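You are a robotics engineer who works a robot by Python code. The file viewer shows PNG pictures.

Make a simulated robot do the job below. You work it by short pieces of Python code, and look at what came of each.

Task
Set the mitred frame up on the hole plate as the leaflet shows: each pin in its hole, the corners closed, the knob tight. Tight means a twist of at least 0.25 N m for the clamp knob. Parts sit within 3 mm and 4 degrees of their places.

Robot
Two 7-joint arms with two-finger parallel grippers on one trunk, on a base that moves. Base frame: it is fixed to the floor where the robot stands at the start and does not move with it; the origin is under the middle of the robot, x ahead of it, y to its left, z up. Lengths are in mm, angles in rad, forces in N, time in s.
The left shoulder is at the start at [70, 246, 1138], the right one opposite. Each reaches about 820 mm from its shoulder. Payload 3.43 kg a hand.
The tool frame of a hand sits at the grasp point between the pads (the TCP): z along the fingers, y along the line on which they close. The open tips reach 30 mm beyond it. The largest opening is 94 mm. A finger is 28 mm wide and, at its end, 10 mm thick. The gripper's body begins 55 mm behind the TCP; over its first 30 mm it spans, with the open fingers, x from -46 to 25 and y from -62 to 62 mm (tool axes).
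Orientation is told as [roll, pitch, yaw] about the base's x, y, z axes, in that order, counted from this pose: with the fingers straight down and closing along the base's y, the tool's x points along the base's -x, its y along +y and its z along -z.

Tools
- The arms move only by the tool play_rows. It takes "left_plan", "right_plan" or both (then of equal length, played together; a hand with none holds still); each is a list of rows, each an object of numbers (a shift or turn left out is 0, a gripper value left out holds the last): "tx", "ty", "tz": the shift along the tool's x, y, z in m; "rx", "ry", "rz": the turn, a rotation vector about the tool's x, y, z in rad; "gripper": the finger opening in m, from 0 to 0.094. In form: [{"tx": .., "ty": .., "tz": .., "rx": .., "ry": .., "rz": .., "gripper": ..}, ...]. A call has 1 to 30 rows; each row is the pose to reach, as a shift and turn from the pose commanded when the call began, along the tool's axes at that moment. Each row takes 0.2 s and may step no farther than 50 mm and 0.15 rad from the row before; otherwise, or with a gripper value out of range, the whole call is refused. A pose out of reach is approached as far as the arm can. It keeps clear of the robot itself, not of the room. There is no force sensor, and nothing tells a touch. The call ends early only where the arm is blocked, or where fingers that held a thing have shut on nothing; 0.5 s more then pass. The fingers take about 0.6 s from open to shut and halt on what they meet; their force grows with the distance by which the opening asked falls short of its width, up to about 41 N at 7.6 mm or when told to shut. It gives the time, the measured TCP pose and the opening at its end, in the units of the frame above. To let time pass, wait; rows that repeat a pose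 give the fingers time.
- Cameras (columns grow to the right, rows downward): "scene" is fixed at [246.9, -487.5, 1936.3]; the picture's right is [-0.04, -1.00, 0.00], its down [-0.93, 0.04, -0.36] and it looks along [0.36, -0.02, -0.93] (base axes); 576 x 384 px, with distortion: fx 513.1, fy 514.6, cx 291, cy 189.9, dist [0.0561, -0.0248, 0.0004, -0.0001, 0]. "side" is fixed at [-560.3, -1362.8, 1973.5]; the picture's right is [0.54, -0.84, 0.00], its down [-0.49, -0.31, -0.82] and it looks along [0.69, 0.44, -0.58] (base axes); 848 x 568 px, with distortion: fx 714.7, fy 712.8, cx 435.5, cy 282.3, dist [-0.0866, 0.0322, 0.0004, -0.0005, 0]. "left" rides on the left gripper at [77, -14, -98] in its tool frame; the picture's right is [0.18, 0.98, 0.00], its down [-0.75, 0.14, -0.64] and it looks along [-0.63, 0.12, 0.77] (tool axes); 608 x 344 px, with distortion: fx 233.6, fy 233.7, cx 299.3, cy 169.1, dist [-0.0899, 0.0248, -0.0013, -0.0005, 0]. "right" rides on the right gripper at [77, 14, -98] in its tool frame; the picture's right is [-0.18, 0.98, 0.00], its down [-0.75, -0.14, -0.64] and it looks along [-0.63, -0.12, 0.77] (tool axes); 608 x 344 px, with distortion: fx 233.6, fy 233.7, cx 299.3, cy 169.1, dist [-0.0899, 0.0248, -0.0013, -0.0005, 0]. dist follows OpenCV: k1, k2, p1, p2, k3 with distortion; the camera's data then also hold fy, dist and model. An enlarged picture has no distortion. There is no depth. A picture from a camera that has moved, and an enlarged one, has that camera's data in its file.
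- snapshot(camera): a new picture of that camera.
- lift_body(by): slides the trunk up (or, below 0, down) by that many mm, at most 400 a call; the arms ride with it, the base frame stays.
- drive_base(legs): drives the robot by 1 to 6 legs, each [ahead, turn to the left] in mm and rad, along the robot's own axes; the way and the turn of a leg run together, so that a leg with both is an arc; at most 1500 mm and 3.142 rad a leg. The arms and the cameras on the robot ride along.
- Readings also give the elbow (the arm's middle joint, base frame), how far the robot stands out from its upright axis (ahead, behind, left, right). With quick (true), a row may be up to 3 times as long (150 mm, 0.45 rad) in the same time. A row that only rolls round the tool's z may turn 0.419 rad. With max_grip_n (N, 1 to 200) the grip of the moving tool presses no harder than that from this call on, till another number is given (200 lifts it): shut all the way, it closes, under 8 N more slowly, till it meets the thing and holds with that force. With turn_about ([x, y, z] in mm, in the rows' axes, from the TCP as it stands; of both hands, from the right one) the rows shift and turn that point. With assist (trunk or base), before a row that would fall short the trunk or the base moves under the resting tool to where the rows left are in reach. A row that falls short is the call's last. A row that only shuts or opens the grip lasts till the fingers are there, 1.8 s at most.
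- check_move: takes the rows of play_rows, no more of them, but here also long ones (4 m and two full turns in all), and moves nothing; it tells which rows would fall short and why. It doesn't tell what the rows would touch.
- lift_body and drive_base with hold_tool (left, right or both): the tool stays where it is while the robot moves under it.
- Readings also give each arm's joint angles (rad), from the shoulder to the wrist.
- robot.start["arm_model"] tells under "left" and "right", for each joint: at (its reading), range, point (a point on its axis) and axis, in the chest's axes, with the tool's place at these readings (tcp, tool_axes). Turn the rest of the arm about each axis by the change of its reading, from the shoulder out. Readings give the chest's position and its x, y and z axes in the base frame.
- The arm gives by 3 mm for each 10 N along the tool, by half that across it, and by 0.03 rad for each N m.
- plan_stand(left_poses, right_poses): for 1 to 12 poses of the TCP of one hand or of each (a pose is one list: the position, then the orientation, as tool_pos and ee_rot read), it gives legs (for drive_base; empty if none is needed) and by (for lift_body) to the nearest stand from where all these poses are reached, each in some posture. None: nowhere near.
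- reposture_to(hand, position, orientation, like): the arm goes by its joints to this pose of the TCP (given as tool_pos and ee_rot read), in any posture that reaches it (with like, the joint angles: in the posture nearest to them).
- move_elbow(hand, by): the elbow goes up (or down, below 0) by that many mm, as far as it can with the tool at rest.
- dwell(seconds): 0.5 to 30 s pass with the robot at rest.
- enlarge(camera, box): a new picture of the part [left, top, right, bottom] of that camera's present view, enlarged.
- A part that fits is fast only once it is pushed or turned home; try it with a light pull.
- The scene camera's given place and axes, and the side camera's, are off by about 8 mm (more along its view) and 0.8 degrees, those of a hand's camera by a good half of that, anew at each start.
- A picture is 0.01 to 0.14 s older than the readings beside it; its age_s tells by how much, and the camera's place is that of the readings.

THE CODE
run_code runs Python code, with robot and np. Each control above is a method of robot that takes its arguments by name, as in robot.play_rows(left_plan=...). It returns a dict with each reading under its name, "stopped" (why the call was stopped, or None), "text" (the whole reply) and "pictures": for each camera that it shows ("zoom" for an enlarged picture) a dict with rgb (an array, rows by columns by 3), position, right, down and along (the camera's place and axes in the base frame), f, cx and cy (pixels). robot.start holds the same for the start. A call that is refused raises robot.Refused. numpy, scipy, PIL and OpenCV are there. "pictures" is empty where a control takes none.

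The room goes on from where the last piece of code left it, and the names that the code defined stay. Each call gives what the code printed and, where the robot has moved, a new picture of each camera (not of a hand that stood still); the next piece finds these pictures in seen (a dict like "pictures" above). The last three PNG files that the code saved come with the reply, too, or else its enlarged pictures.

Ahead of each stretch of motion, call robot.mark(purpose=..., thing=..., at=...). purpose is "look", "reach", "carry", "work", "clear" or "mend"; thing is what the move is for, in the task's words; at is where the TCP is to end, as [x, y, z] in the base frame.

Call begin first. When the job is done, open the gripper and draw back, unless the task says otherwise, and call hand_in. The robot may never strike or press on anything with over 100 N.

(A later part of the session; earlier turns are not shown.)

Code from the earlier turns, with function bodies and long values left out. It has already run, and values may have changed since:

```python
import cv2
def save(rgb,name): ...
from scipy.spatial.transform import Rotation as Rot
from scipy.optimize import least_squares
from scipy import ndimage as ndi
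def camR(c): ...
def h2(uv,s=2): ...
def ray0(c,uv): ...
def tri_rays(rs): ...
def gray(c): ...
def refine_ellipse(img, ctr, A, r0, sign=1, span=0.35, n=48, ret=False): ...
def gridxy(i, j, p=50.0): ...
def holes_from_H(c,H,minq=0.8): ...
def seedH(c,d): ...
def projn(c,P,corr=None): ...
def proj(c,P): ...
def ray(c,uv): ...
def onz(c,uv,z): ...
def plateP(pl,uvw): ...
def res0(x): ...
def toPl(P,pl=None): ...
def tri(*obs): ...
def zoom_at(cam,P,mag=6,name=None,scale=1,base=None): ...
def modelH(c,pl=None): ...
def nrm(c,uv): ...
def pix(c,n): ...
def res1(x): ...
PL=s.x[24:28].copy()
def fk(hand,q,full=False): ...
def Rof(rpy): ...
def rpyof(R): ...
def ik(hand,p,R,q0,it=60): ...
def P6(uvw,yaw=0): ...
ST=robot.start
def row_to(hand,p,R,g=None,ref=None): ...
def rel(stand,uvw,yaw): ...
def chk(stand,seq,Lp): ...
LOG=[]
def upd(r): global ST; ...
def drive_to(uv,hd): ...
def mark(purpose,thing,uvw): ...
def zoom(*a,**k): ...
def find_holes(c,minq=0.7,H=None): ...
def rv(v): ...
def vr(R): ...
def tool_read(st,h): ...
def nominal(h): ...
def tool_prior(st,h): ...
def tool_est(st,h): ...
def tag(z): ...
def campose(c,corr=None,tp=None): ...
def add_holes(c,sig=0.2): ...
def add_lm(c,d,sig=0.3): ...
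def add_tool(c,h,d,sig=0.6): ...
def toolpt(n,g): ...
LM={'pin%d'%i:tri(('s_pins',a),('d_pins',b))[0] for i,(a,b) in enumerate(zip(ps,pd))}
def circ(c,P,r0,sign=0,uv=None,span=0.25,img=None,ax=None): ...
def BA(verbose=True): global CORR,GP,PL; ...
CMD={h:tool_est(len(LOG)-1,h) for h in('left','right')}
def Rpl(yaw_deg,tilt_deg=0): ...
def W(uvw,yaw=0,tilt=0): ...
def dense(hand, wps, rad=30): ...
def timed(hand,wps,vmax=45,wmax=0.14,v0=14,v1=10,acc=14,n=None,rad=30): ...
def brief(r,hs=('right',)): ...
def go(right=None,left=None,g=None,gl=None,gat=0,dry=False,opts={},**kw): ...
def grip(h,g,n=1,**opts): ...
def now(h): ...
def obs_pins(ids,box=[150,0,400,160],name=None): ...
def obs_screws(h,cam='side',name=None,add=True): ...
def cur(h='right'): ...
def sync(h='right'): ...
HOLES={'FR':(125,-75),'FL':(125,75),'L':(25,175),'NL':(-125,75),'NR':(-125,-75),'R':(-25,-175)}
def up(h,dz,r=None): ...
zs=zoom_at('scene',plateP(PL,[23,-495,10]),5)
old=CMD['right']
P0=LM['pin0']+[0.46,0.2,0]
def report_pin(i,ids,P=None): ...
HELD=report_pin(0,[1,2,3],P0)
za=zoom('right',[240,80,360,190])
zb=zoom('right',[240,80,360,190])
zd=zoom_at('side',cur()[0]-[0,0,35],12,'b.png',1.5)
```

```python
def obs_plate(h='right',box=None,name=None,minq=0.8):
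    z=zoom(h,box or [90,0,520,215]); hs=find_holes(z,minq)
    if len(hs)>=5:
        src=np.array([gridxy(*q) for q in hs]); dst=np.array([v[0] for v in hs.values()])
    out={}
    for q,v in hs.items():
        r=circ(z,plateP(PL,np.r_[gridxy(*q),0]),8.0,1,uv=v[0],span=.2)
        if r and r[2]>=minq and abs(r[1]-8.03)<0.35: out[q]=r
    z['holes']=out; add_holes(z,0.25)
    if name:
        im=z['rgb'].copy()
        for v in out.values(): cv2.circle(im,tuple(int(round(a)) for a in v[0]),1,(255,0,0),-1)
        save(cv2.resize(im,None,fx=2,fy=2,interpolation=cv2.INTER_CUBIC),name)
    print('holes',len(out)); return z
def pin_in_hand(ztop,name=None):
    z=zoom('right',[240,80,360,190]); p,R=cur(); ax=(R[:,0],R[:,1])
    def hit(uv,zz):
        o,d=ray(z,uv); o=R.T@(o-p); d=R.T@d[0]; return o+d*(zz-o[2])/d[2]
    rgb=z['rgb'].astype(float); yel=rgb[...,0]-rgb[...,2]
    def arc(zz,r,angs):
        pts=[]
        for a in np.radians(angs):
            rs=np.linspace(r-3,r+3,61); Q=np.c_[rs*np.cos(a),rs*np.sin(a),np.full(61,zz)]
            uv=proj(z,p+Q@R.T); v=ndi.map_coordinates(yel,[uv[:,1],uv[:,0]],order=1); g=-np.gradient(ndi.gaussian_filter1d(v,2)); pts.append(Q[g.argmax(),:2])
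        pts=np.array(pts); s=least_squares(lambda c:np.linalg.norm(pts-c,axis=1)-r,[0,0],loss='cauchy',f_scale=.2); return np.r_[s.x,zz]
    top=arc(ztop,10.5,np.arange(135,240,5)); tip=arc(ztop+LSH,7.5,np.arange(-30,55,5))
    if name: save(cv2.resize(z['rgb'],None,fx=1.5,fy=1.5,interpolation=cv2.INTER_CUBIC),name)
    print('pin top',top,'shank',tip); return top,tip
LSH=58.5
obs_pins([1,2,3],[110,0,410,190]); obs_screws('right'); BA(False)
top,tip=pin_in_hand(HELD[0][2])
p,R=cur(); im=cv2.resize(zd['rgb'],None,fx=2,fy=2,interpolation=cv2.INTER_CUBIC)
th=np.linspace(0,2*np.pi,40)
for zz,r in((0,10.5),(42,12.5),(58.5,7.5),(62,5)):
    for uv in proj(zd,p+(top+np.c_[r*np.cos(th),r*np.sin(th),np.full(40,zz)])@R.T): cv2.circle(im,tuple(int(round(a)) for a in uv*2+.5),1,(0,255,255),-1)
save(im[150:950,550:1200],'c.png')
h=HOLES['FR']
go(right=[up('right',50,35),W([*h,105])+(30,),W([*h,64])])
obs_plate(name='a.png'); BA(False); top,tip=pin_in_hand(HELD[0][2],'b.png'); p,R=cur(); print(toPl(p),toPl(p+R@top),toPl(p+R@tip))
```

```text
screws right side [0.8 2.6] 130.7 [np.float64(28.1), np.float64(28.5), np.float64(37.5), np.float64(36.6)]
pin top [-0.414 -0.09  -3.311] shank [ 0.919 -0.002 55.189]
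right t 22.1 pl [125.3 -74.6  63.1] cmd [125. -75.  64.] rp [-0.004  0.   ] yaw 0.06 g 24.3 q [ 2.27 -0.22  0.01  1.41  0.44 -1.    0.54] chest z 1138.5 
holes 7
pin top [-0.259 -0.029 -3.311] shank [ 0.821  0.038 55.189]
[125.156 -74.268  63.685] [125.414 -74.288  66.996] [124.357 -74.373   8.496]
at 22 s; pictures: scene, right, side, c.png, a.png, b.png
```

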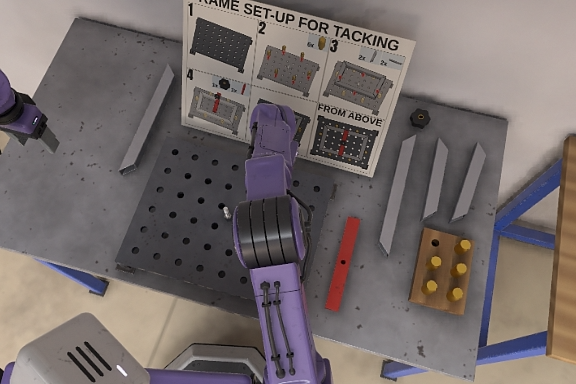

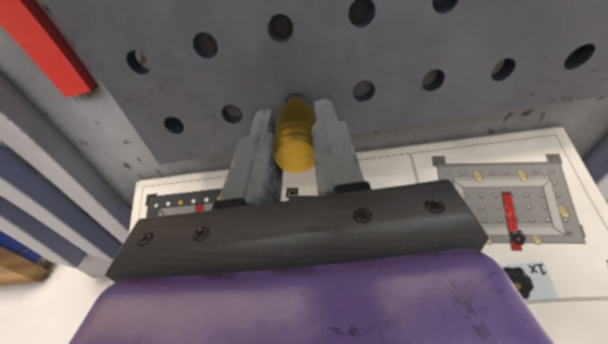

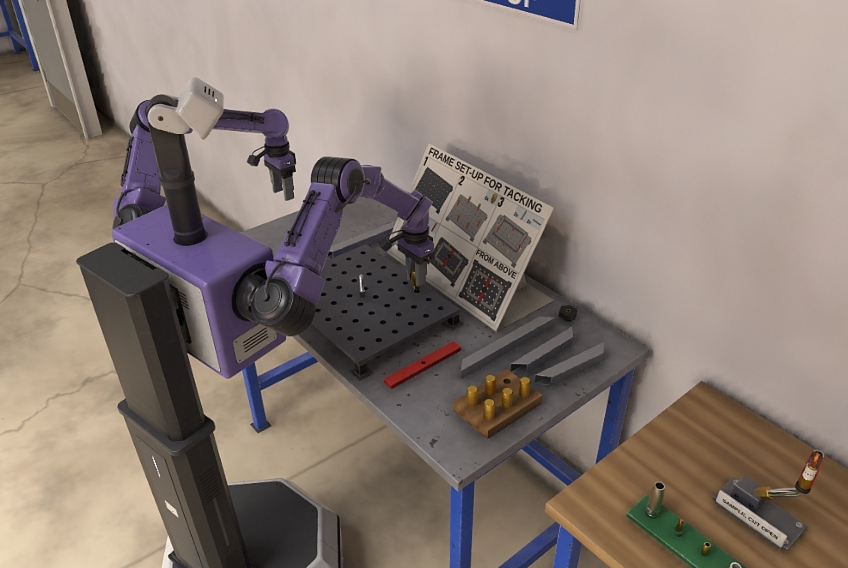

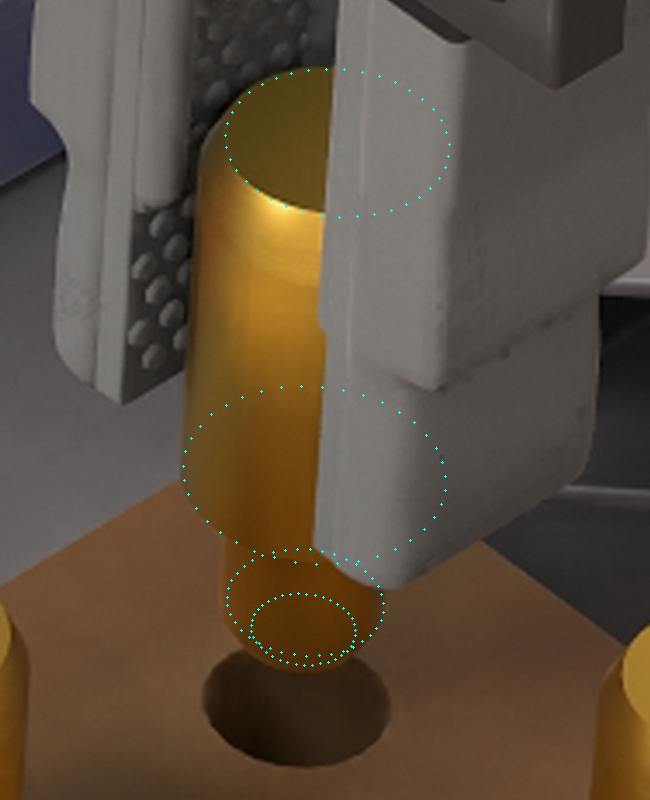

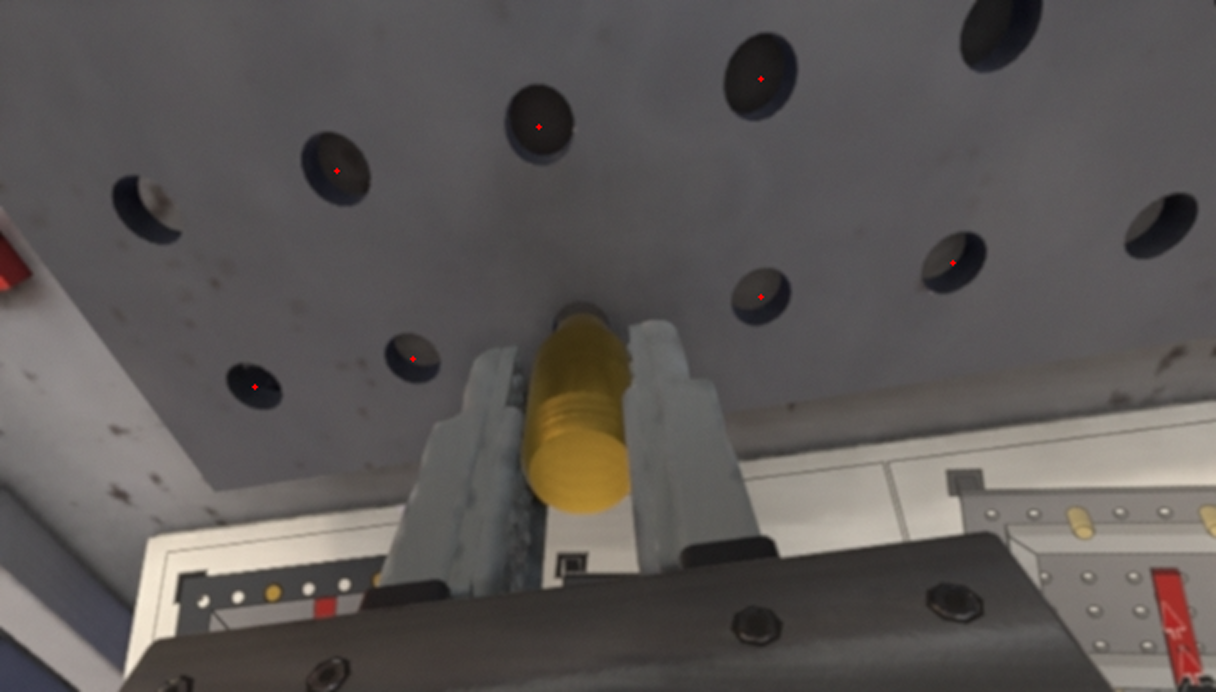

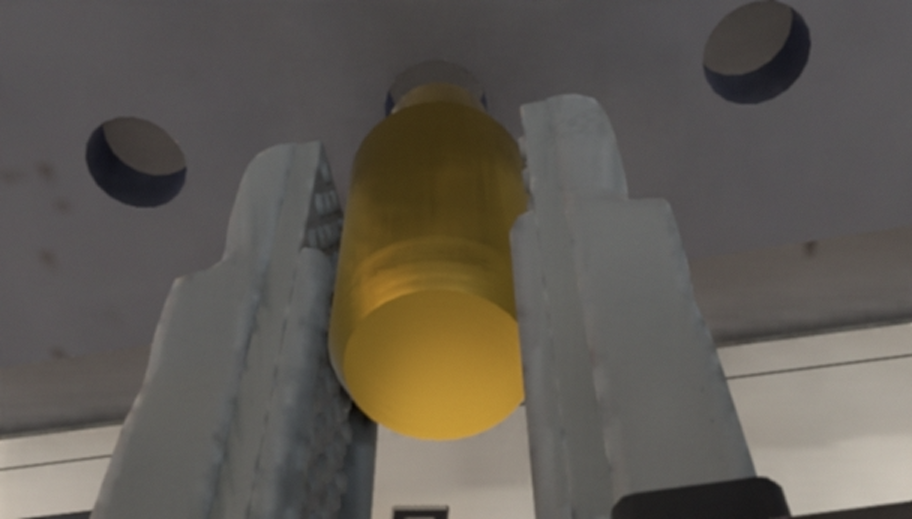

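```python
obs_screws('right'); obs_plate(box=[0,0,608,170],minq=0.65); BA(); p,R=cur(); print(toPl(p),toPl(p+R@top),toPl(p+R@tip))
def overlay(z,polys,name,scale=2,crop=None,dots=True):
    im=cv2.resize(z['rgb'],None,fx=scale,fy=scale,interpolation=cv2.INTER_CUBIC)
    for P in polys:
        for uv in proj(z,P): cv2.circle(im,tuple(int(round(a)) for a in (uv+.5)*scale-.5),1,(0,255,255),-1)
    if crop: im=im[crop[1]:crop[3],crop[0]:crop[2]]
    save(im,name); return im
def ring(c,r,n=40,R=np.eye(3)):
    th=np.linspace(0,2*np.pi,n); return np.asarray(c)+np.c_[r*np.cos(th),r*np.sin(th),0*th]@R.T
zd=zoom_at('side',p-[0,0,35],14)
overlay(zd,[ring(p+R@(top+[0,0,zz]),r,R=R) for zz,r in((0,10.5),(42,12.5),(58.5,7.5))]+[ring(plateP(PL,[125,-75,0]),8)],'a.png',2,[450,100,1250,1000]);
```

```text
screws right side [-0.4  0. ] 96.9 [np.float64(29.8), np.float64(21.5), np.float64(23.3), np.float64(22.3)]
holes 9
cost 60.4 m 725 PL [ 624.34  -361.35   848.186] -0.305 [0.434 0.227 0.62  0.001] GP [ 23.654 -62.914  21.61   39.375  13.459  47.32   30.017]
[[ -5.133  -6.382 -22.928   0.598   0.221  -0.563]
 [ -7.027   0.452   5.395   0.196   0.033   0.375]
 [  1.41   -4.67   -2.451   0.24   -0.225   0.111]
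 [  0.737   5.155   2.21   -0.105   0.391   0.039]]
sd hand [0.109 0.264 0.653 0.001 0.001 0.001 0.1   0.267 0.645 0.001 0.001 0.001]
rms [0.3, 0.4, 0.4, 0.5, 0.5, 0.4, 0.5, 0.2, 0.4, 0.9, 0.5, 0.5, 0.7, 0.4, 0.2, 0.3, 0.7, 0.4, 0.2, 0.3, 1.3, 0.1, 0.1, 0.2, 0.3, 0.3, 0.1, 0.4, 0.1, 0.2]
(1, 'right') [ 0.311  0.019  0.137 -0.206 -0.359  0.89 ]
(2, 'left') [ 0.143  0.153 -0.022 -0.59  -0.026 -0.458]
(2, 'right') [-0.166 -0.23   0.485 -0.172  0.85  -0.095]
(4, 'right') [ 0.171 -0.51   0.507  0.447 -0.179  0.308]
(5, 'right') [ 0.362  0.543  0.573  0.128  0.176 -0.101]
(6, 'right') [ 0.061 -0.358  0.608  0.237  0.301  0.016]
(8, 'right') [-0.223 -0.418 -0.411 -0.081 -0.144 -0.239]
(9, 'right') [-0.283 -0.05  -0.066  0.359 -0.43  -0.759]
[125.096 -74.263  63.746] [125.353 -74.284  67.057] [124.316 -74.368   8.557]
at 22 s; pictures: a.png
```

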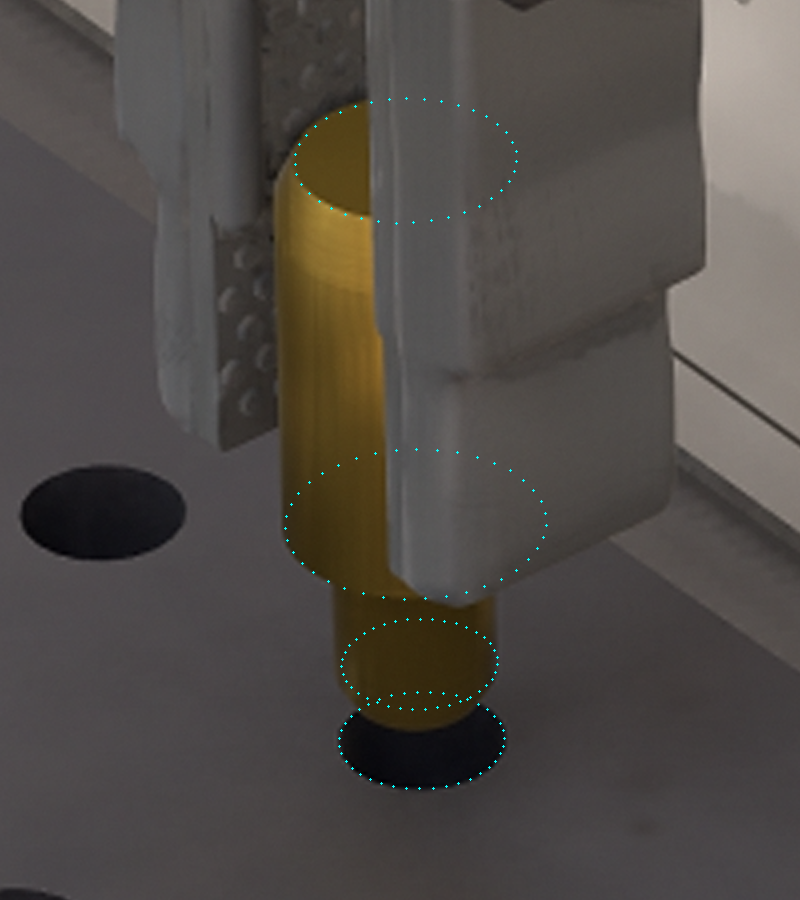

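```python
LSH=60
def shift(h,d,r=None,rot=None):
    a=PL[3]; D=rv([0,0,a])@np.asarray(d,float); w=(CMD[h][0]+D,CMD[h][1] if rot is None else rv(rv([0,0,a])@np.asarray(rot,float))@CMD[h][1]); return w if r is None else w+(r,)
def insert_pin(hole,top,tip,press=0.7):
    p,R=cur(); T=toPl(p+R@top); S=toPl(p+R@(0.5*(top+tip))); d=np.array(hole)-S[:2]; dz=42-T[2]-press
    print('corr',d,dz); mark('work','pin',[*hole,42+top[2]])
    go(right=[shift('right',[*d,-2],1),shift('right',[*d,dz])],vmax=4,v0=2,v1=2,acc=2)
    obs_plate(box=[0,0,608,170],minq=0.7); BA(False); t2,_=pin_in_hand(top[2]); p,R=cur(); print('seated top',toPl(p+R@t2),'slip',t2-top)
    zd=zoom_at('side',plateP(PL,[*hole,20]),14)
    overlay(zd,[ring(plateP(PL,[*hole,zz]),r) for zz,r in((42,10.5),(0,12.5))],'a.png',1.5,[300,150,950,700]); return toPl(p+R@t2),t2-top
top,tip=pin_in_hand(HELD[0][2])
insert_pin(HOLES['FR'],top,tip);
```

```text
pin top [-0.252 -0.032 -3.311] shank [ 0.133 -0.116 56.689]
corr [-0.176 -0.594] -25.757469459186904
right t 24.0 pl [126.6 -74.6  37.5] cmd [124.8 -75.6  38.3] rp [-0.001  0.   ] yaw 0.06 g 24.3 q [ 2.22 -0.22  0.    1.4   0.43 -0.95  0.52] chest z 1138.5 
holes 8
pin top [-0.378 -0.069 -3.311] shank [-2.628 -0.532 56.689]
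seated top [125.288 -75.108  42.179] slip [-0.126 -0.037  0.   ]
at 24 s; pictures: scene, right, side, a.png
```

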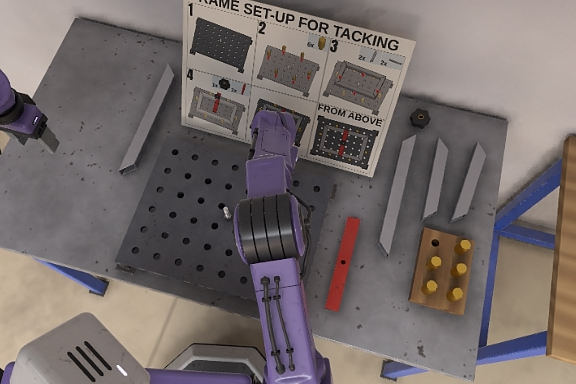

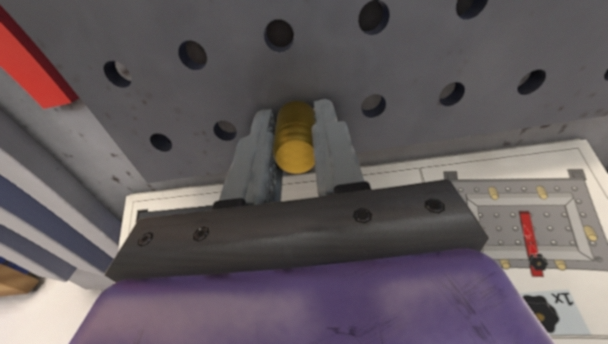

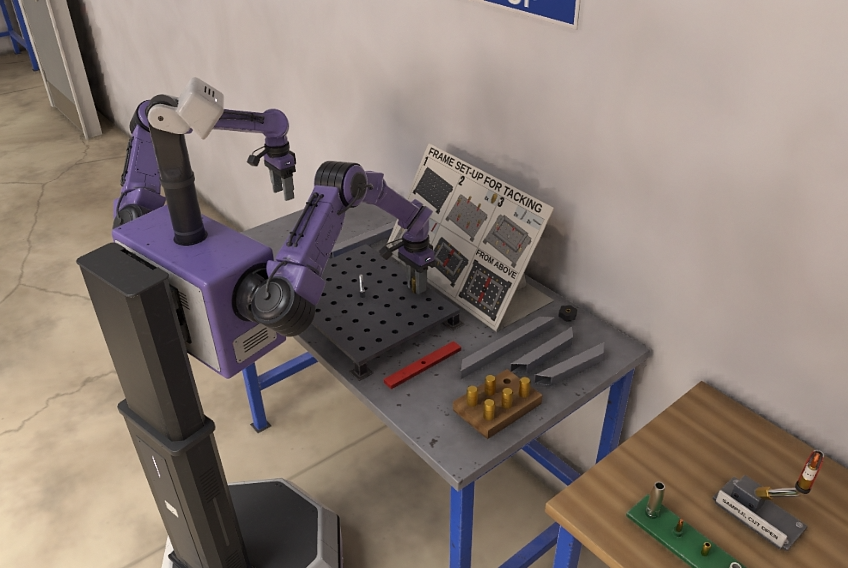

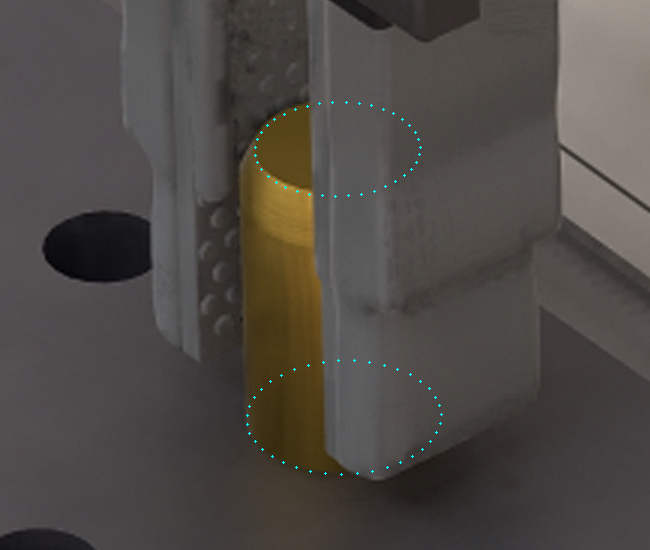

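```python
def timed(hand,wps,vmax=45,wmax=0.14,v0=14,v1=10,acc=14,n=None,rad=30,slow=None,slow_end=None):
    D,lerp=dense(hand,wps,rad)
    ds=np.array([max(np.linalg.norm(b[0]-a[0]),np.linalg.norm(Rot.from_matrix(a[1].T@b[1]).as_rotvec())*vmax/wmax,1e-9) for a,b in zip(D,D[1:])])
    s=np.r_[0,np.cumsum(ds)]; ss=np.linspace(0,s[-1],2000); sm=(ss[1:]+ss[:-1])/2
    v=np.minimum(vmax,np.minimum(np.sqrt((v0/2)**2+2*acc*sm),np.sqrt((v1/2)**2+2*acc*0.7*(s[-1]-sm))))
    if slow: v=np.minimum(v,np.sqrt(slow[1]**2+2*acc*np.clip(sm-slow[0],0,None)))
    if slow_end: v=np.minimum(v,np.sqrt(slow_end[1]**2+2*acc*.7*np.clip(s[-1]-sm-slow_end[0],0,None)))
    T=np.r_[0,np.cumsum(np.diff(ss)/v)]; n=max(n or 0,int(np.ceil(T[-1])),1); out=[]
    for k in range(1,n+1):
        x=np.interp(T[-1]*k/n,T,ss); i=min(max(np.searchsorted(s,x)-1,0),len(ds)-1); out.append(lerp(D[i],D[i+1],(x-s[i])/ds[i]))
    out[-1]=D[-1]; return out
def go(right=None,left=None,g=None,gl=None,gat=0,pre=None,dry=False,opts={},**kw):
    Wp={h:w for h,w in(('right',right),('left',left)) if w}
    n=max(len(timed(h,w,**kw)) for h,w in Wp.items()); kw=dict(kw,n=n)
    Ps={h:timed(h,w,**kw) for h,w in Wp.items()}; G={'right':g,'left':gl}
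    plans={h+'_plan':[row_to(h,*p,g=G[h] if i>=gat else None) for i,p in enumerate(P)] for h,P in Ps.items()}
    if pre is not None:
        for h in Ps: plans[h+'_plan'].insert(0,{'gripper':pre[h]/1000} if h in pre else {'tx':0.})
        n+=1
    assert n<=30,n
    c=robot.check_move(**plans)
    if dry or 'every row is in reach' not in c['text']:
        print(n,'rows:',c['text'])
        if dry: return
        raise RuntimeError('not in reach')
    r=upd(robot.play_rows(**plans,**opts))
    for h,P in Ps.items(): CMD[h]=P[-1] if not r['stopped'] else tool_read(len(LOG)-1,h)
    brief(r,list(Ps))
    if r['stopped']: raise RuntimeError('stopped')
    return r
LEFT=[1,2,3,4,5]
def reach_pin(i,via=[]):
    P=LM['pin%d'%i]; mark('clear','pin',toPl(CMD['right'][0])); grip('right',42)
    mark('reach','pin',P+[0,0,-4])
    go(right=[up('right',60,25)]+via+[W(P+[0,0,62])+(25,),W(P+[0,0,-4.5])],v1=6)
    LEFT.remove(i); return report_pin(i,LEFT+[i])
HELD=reach_pin(1)
```

```text
right t 24.5 pl [126.8 -74.4  37.6] cmd [124.7 -75.7  38.4] rp [-0.001  0.   ] yaw 0.06 g 42.6 q [ 2.22 -0.22  0.    1.4   0.43 -0.95  0.52] chest z 1138.5 
right t 28.2 pl [  78.5 -522.    17.5] cmd [  78.3 -522.2   15.5] rp [-0.001  0.   ] yaw 0.06 g 42.6 q [ 2.37  0.64 -0.45  1.44  0.11 -0.87 -0.24] chest z 1138.5 
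pin 2 rejected None
pin 4 rejected None
pin 5 rejected None
screws right side [ 0.8 -0.2] 136.7 [np.float64(34.0), np.float64(29.3), np.float64(38.5), np.float64(35.0)]
tool [  78.578 -522.012   16.299] pin in tool [ 0.25  -0.212 -3.742] [-0.     0.001  1.   ]
at 28 s; pictures: scene, right, side, 163_zoom.png, 164_zoom.png
```

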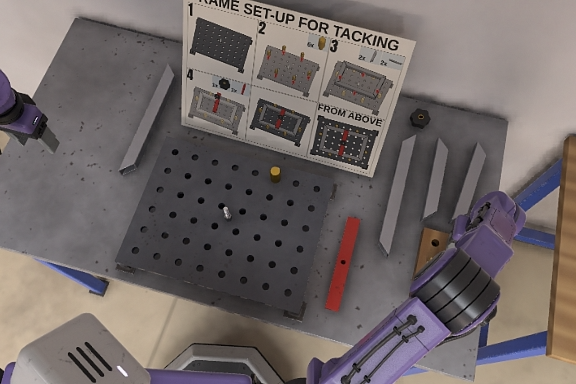

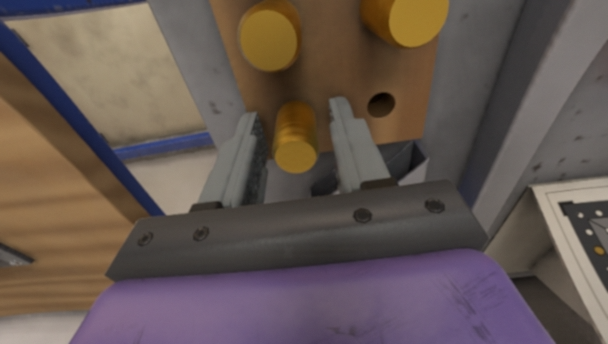

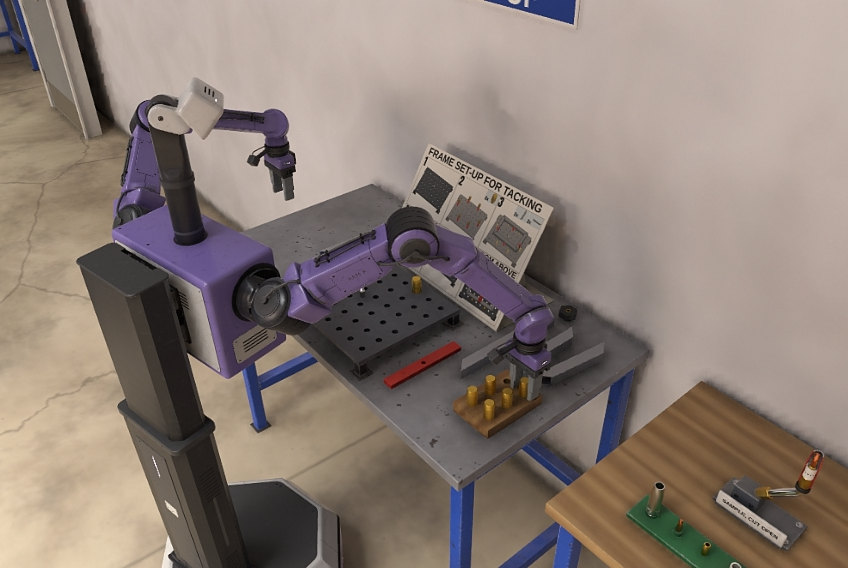

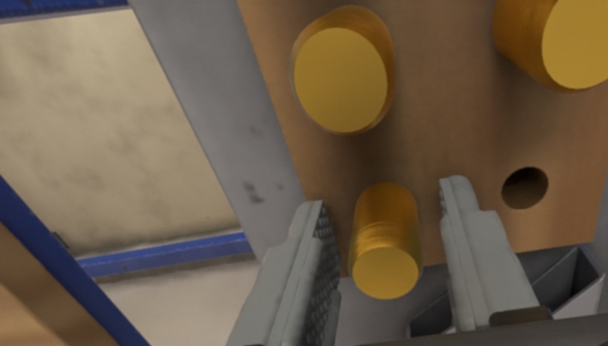

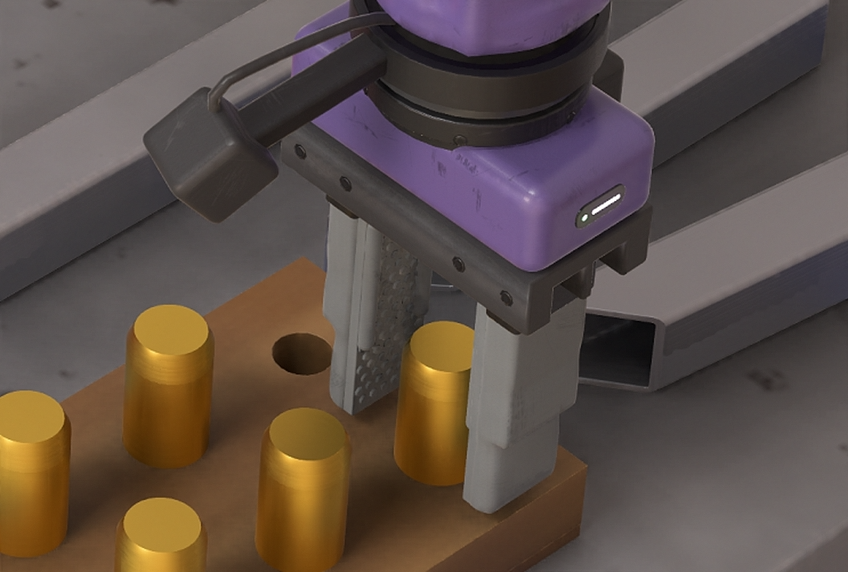

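```python
def carry_pin(key,via=[],zc=118):
    h=HOLES[key]; assert abs(HELD[0][1])<1.0 and abs(HELD[0][0])<2, HELD
    grip('right',0); assert 23<ST['right_gripper_width']<26
    mark('carry','pin',[*h,38])
    z0=toPl(CMD['right'][0])[2]; tg=np.array([h[0]+HELD[0][0],h[1]-0.3])
    go(right=[up('right',zc-z0-8,32)]+via+[W([*tg,zc])+(32,),W([*tg,62.5])],v0=2,slow=(24,4.5),v1=6)
    obs_plate(box=[0,0,608,170],minq=0.7); obs_plate(minq=0.75); BA(False)
    top,tip=pin_in_hand(HELD[0][2],'b.png'); p,R=cur(); print('top',toPl(p+R@top),'tip',toPl(p+R@tip))
    return top,tip
def ok_to_insert(key,top,tip):
    p,R=cur(); return np.linalg.norm((top-tip)[:2])<1.3 and np.linalg.norm(top[:2]-[HELD[0][0],0])<1.2 and np.linalg.norm(toPl(p+R@tip)[:2]-HOLES[key])<2.5
top,tip=carry_pin('FL')
if ok_to_insert('FL',top,tip): insert_pin(HOLES['FL'],top,tip,1.5)
```

```text
right t 28.7 pl [  77.7 -522.4   16.3] cmd [  78.3 -522.2   15.5] rp [-0.001  0.   ] yaw 0.06 g 24.2 q [ 2.37  0.64 -0.45  1.44  0.11 -0.87 -0.24] chest z 1138.5 
right t 34.2 pl [125.8  75.1  63. ] cmd [125.3  74.7  62.5] rp [-0.001  0.   ] yaw 0.06 g 24.2 q [ 2.   -0.25  0.4   0.92  0.07 -1.3   1.1 ] chest z 1138.3 
holes 10
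holes 8
pin top [-0.288 -0.1   -3.742] shank [-0.021  0.033 56.258]
top [125.109  75.263  66.888] tip [124.861  75.248   6.888]
corr [ 0.015 -0.255] -26.38833580085054
right t 35.9 pl [124.8  76.   37.5] cmd [125.2  74.5  36.1] rp [-0.001  0.   ] yaw -0.04 g 24.2 q [ 1.94 -0.26  0.38  0.9   0.05 -1.25  1.08] chest z 1138.4 
holes 9
pin top [-0.4   -0.106 -3.742] shank [-2.688 -0.568 56.258]
seated top [125.13   75.15   41.733] slip [-0.113 -0.005  0.   ]
at 36 s; pictures: scene, right, side, b.png, a.png
```

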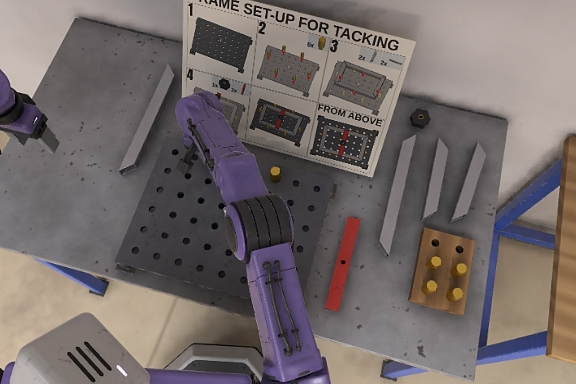

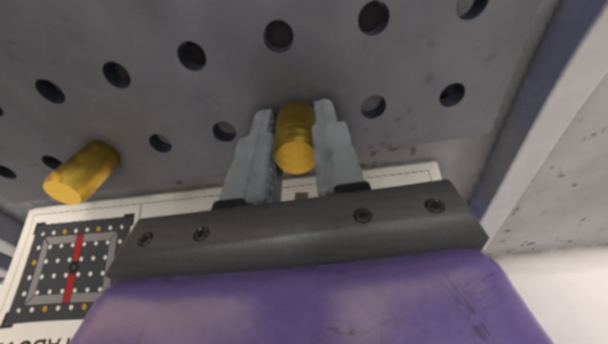

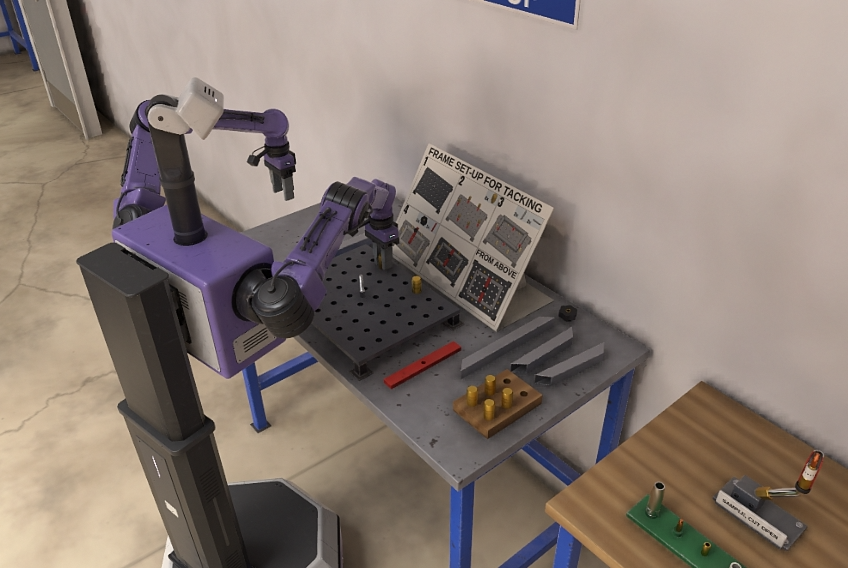

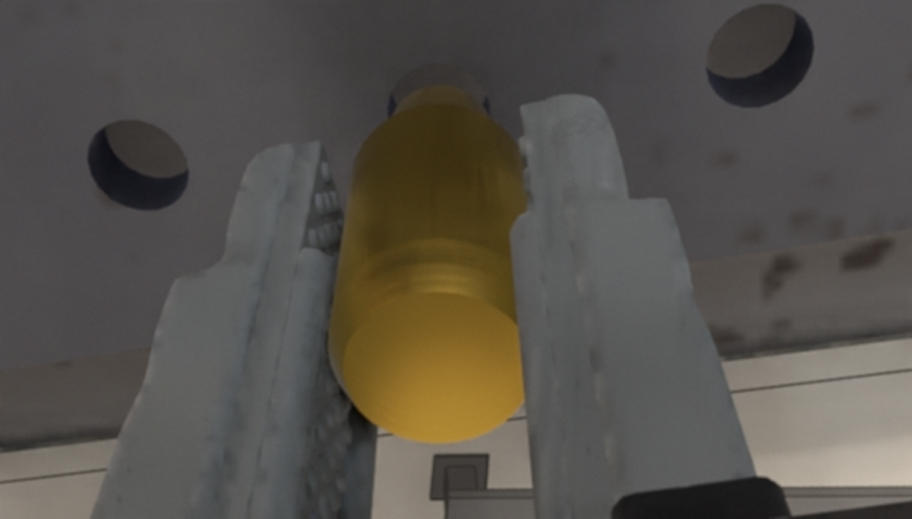

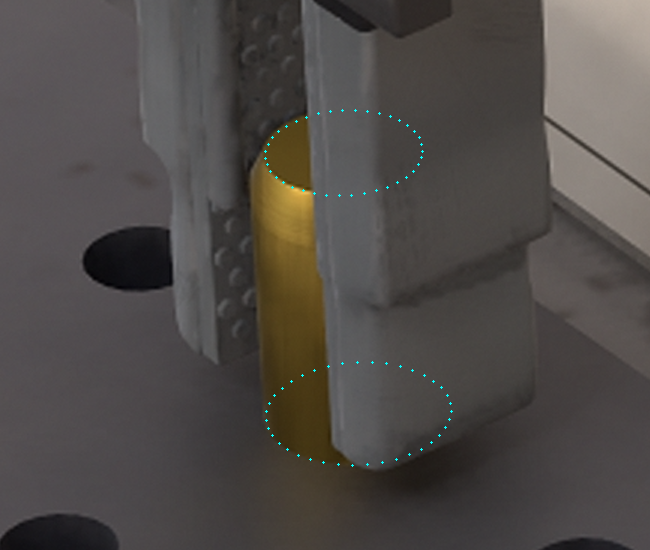

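```python
HELD=reach_pin(2)
top,tip=carry_pin('L',via=[W([62,0,118])+(100,)],zc=112)
if ok_to_insert('L',top,tip): insert_pin(HOLES['L'],top,tip,1.5)
```

```text
right t 36.5 pl [125.7  75.6  34.7] cmd [125.2  74.4  36.1] rp [-0.001  0.   ] yaw -0.04 g 42.5 q [ 1.94 -0.26  0.37  0.89  0.05 -1.25  1.08] chest z 1138.3 
right t 40.6 pl [  21.6 -466.    17.2] cmd [  23.6 -466.9   15.5] rp [-0.001  0.   ] yaw -0.04 g 42.5 q [ 2.66  0.73 -0.44  1.81 -0.42 -0.73  0.14] chest z 1138.6 
pin 3 rejected (array([225.082, 301.128]), np.float64(10.745197037813915), 0.5833333333333334, 1.7982001541750172)
screws right side [3.4 2. ] 125.9 [np.float64(31.7), np.float64(27.7), np.float64(31.0), np.float64(35.4)]
tool [  22.15  -465.996   16.398] pin in tool [-1.475 -0.878 -3.663] [0. 0. 1.]
right t 41.1 pl [  21.7 -466.    17.2] cmd [  23.7 -466.9   15.4] rp [0. 0.] yaw 0.19 g 24.4 q [ 2.66  0.73 -0.44  1.81 -0.42 -0.73  0.14] chest z 1138.6 
right t 46.8 pl [ 24.5 174.5  62.8] cmd [ 23.5 174.7  62.5] rp [-0.003 -0.001] yaw 0.02 g 24.3 q [ 1.95 -0.31  0.8   0.98 -0.32 -1.36  1.53] chest z 1137.0 
holes 6
holes 9
pin top [-1.968 -0.12  -3.663] shank [-1.331 -0.303 56.337]
top [ 26.203 174.744  66.648] tip [ 25.594 174.395   6.648]
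corr [-0.899  0.43 ] -26.147573834294917
right t 48.7 pl [ 24.6 175.1  38.1] cmd [ 22.7 175.1  36.4] rp [-0.001 -0.003] yaw -0.1 g 24.3 q [ 1.88 -0.31  0.81  0.96 -0.4  -1.33  1.54] chest z 1137.9 
holes 6
pin top [-2.001 -0.108 -3.663] shank [ 1.328 -0.953 56.337]
seated top [ 25.41  175.242  41.592] slip [-0.033  0.012  0.   ]
at 49 s; pictures: scene, right, side, b.png, a.png
```

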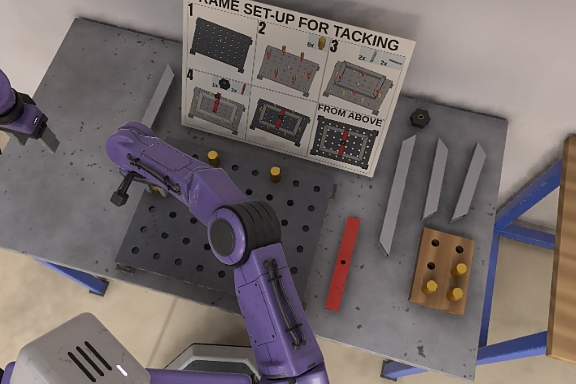

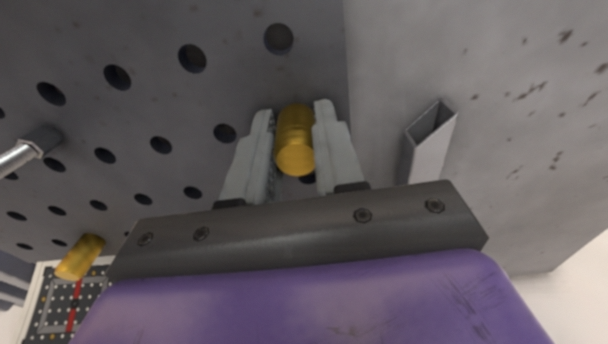

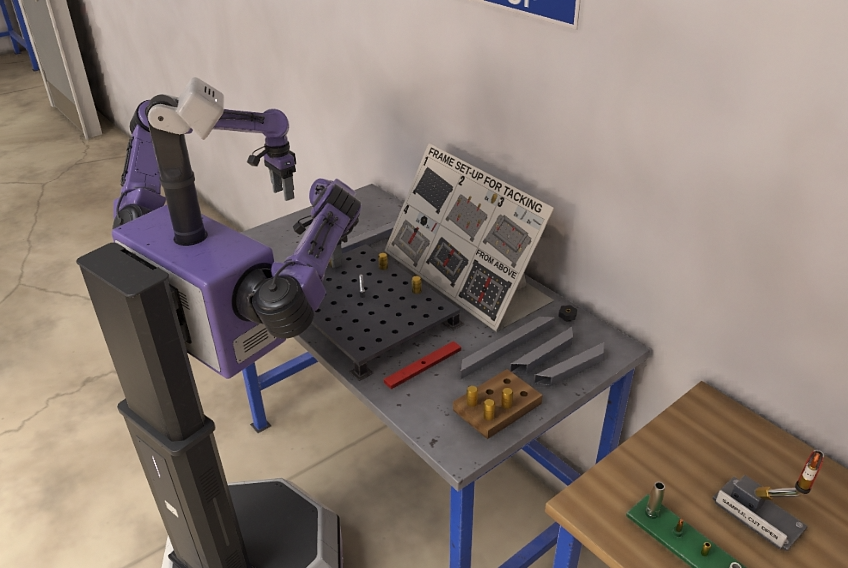

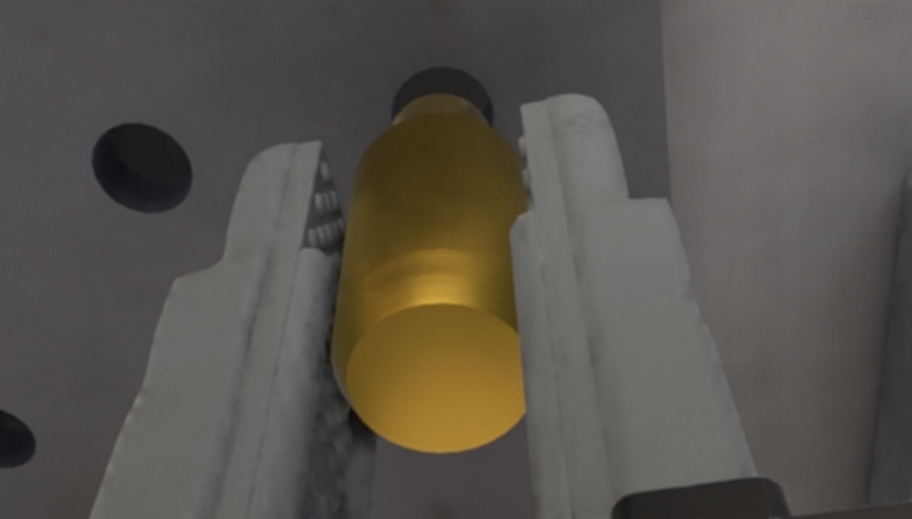

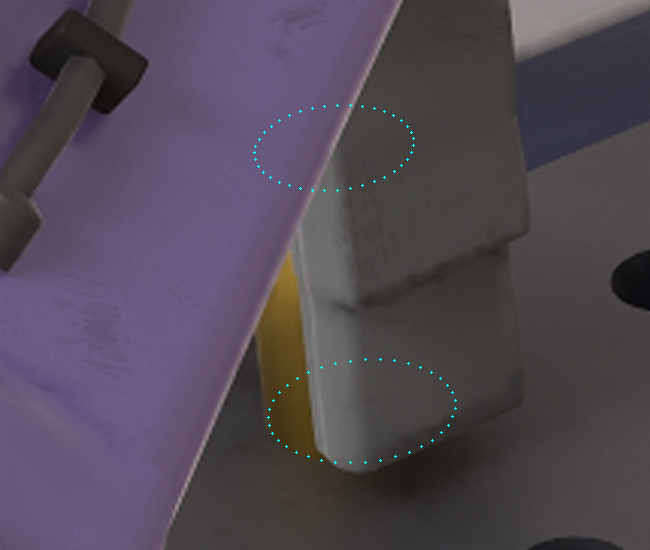

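```python
def centre_pin(i):
    global HELD
    if abs(HELD[0][1])>0.95 or abs(HELD[0][0])>1.9:
        p,R=CMD['right']; go(right=[(p+R@[HELD[0][0],HELD[0][1],0],R)]); HELD=report_pin(i,LEFT+[i])
HELD=reach_pin(4,via=[W([20,0,122])+(100,),W([0,-280,100])+(100,)]); centre_pin(4)
top,tip=carry_pin('NL',via=[W([-35,-220,105])+(120,)],zc=105)
if ok_to_insert('NL',top,tip): insert_pin(HOLES['NL'],top,tip,1.5)
```

```text
right t 49.3 pl [ 22.3 175.9  37.2] cmd [ 22.6 175.2  36.3] rp [-0.001 -0.003] yaw -0.1 g 42.4 q [ 1.88 -0.31  0.81  0.96 -0.4  -1.32  1.54] chest z 1137.6 
right t 54.2 pl [ -29.8 -465.4   15.2] cmd [ -31.4 -466.5   15.5] rp [-0.001 -0.003] yaw -0.1 g 42.4 q [ 2.58  2.17  0.65  2.   -1.25 -2.21  1.03] chest z 1137.2 
pin 3 rejected None
pin 5 rejected (array([221.362, 297.495]), np.float64(10.5736424893642), 0.6041666666666666, 2.00624894777922)
screws right side [-1.  -0.6] 48.4 [np.float64(-0.2), np.float64(1.5), np.float64(24.2), np.float64(22.9)]
tool [ -30.265 -465.798   15.033] pin in tool [ 1.106 -0.74  -4.952] [0.003 0.001 1.   ]
right t 54.8 pl [ -29.7 -465.5   14.8] cmd [ -31.4 -466.5   15.5] rp [-0.001 -0.003] yaw -0.1 g 24.3 q [ 2.58  2.17  0.65  2.   -1.25 -2.21  1.02] chest z 1137.2 
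right t 60.0 pl [-123.    74.6   62.5] cmd [-123.9   74.7   62.5] rp [0. 0.] yaw -0.04 g 24.3 q [ 2.08  0.11  1.05  1.91 -0.84 -1.19  2.09] chest z 1137.3 
holes 7
holes 10
pin top [ 0.715 -0.049 -4.952] shank [-1.446 -0.518 55.048]
top [-124.717   75.539   67.438] tip [-122.567   75.088    7.437]
at 60 s; pictures: scene, right, side, b.png
```

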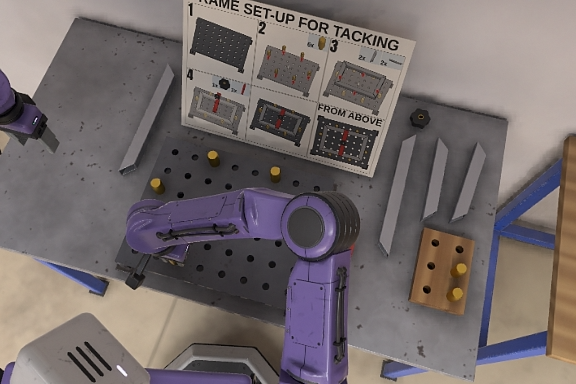

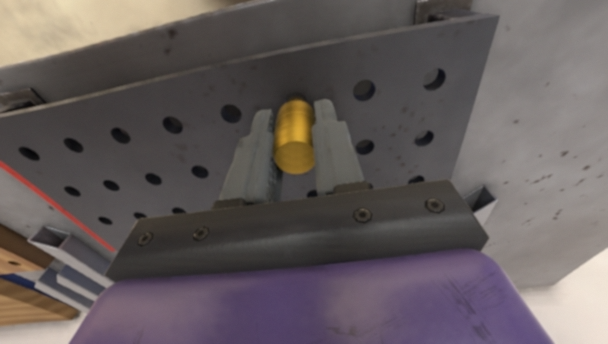

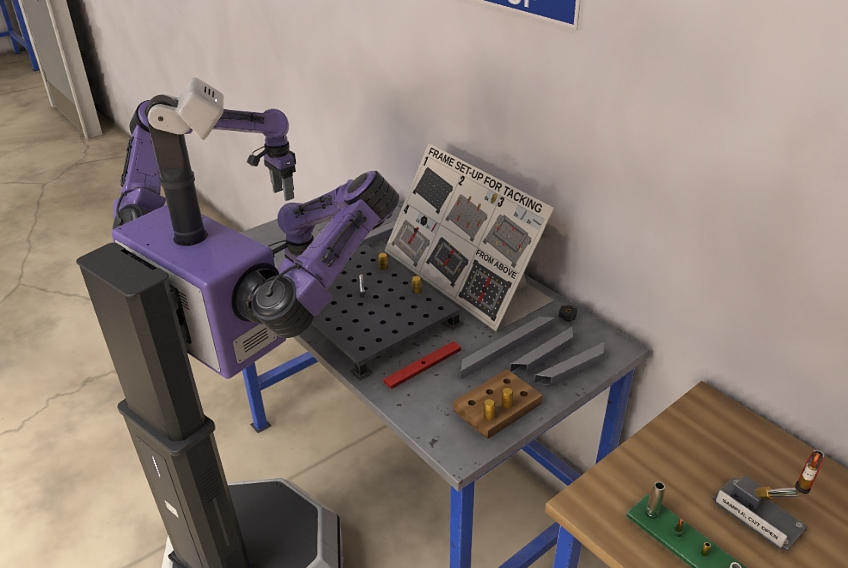

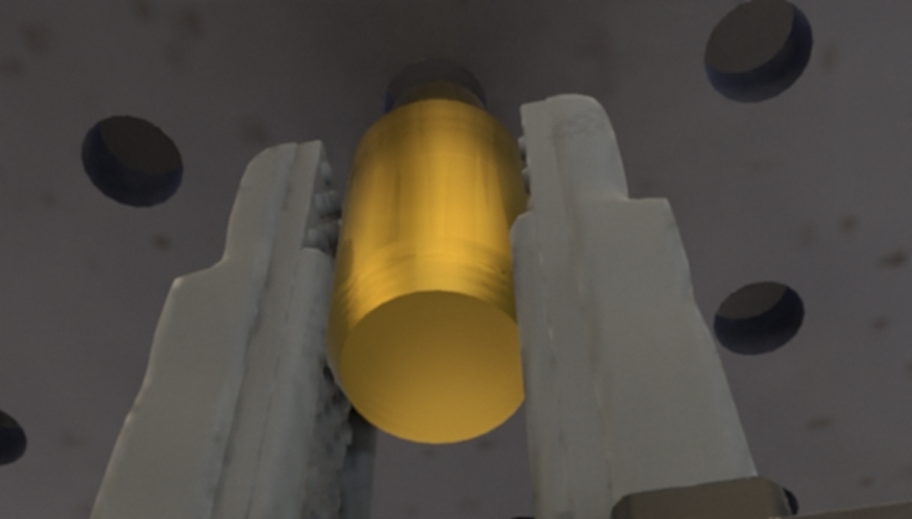

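```python
def pin_in_hand(ztop,name=None):
    z=zoom('right',[240,80,360,190]); p,R=cur()
    rgb=z['rgb'].astype(float); yel=rgb[...,0]-rgb[...,2]
    def arc(zz,r,angs,c0=(0,0),sp=3):
        pts=[]
        for a in np.radians(angs):
            rs=np.linspace(r-sp,r+sp,61); Q=np.c_[c0[0]+rs*np.cos(a),c0[1]+rs*np.sin(a),np.full(61,zz)]
            uv=proj(z,p+Q@R.T); v=ndi.map_coordinates(yel,[uv[:,1],uv[:,0]],order=1); g=-np.gradient(ndi.gaussian_filter1d(v,2)); pts.append(Q[g.argmax(),:2])
        pts=np.array(pts); s=least_squares(lambda c:np.linalg.norm(pts-c,axis=1)-r,list(c0),loss='cauchy',f_scale=.2); return np.r_[s.x,zz]
    top=arc(ztop,10.5,np.arange(135,240,5)); tip=arc(ztop+LSH,7.5,np.arange(-30,55,5),top[:2]+[.4,0],1.3); head=arc(ztop+42,12.5,np.arange(-50,60,5),top[:2],1.3)
    if name: save(cv2.resize(z['rgb'],None,fx=1.5,fy=1.5,interpolation=cv2.INTER_CUBIC),name)
    print('pin top',top,'head',head,'shank',tip); return top,tip
print([L['right_elbow'] for L in LOG[-4:]])
top,tip=pin_in_hand(HELD[0][2])
if ok_to_insert('NL',top,tip): insert_pin(HOLES['NL'],top,tip,1.5)
```

```text
[[483.4, -424.6, 1199.9], [126.1, -748.1, 998.1], [126.6, -750.2, 999.7], [466.5, -537.4, 1265.8]]
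pin top [ 0.711 -0.06  -4.952] head [ 1.082  0.016 37.048] shank [ 1.135  0.162 55.048]
corr [-0.07  -0.648] -26.93777291567085
right t 62.1 pl [-123.4   75.    38. ] cmd [-124.    74.1   35.6] rp [ 0.001 -0.002] yaw -0.04 g 24.3 q [ 2.05  0.08  1.    1.9  -0.91 -1.13  2.09] chest z 1137.3 
holes 7
pin top [ 0.655  0.014 -4.952] head [ 1.033  0.041 37.048] shank [ 1.286 -0.864 55.048]
seated top [-124.415   74.655   42.059] slip [-0.055  0.074  0.   ]
at 62 s; pictures: scene, right, side, a.png
```

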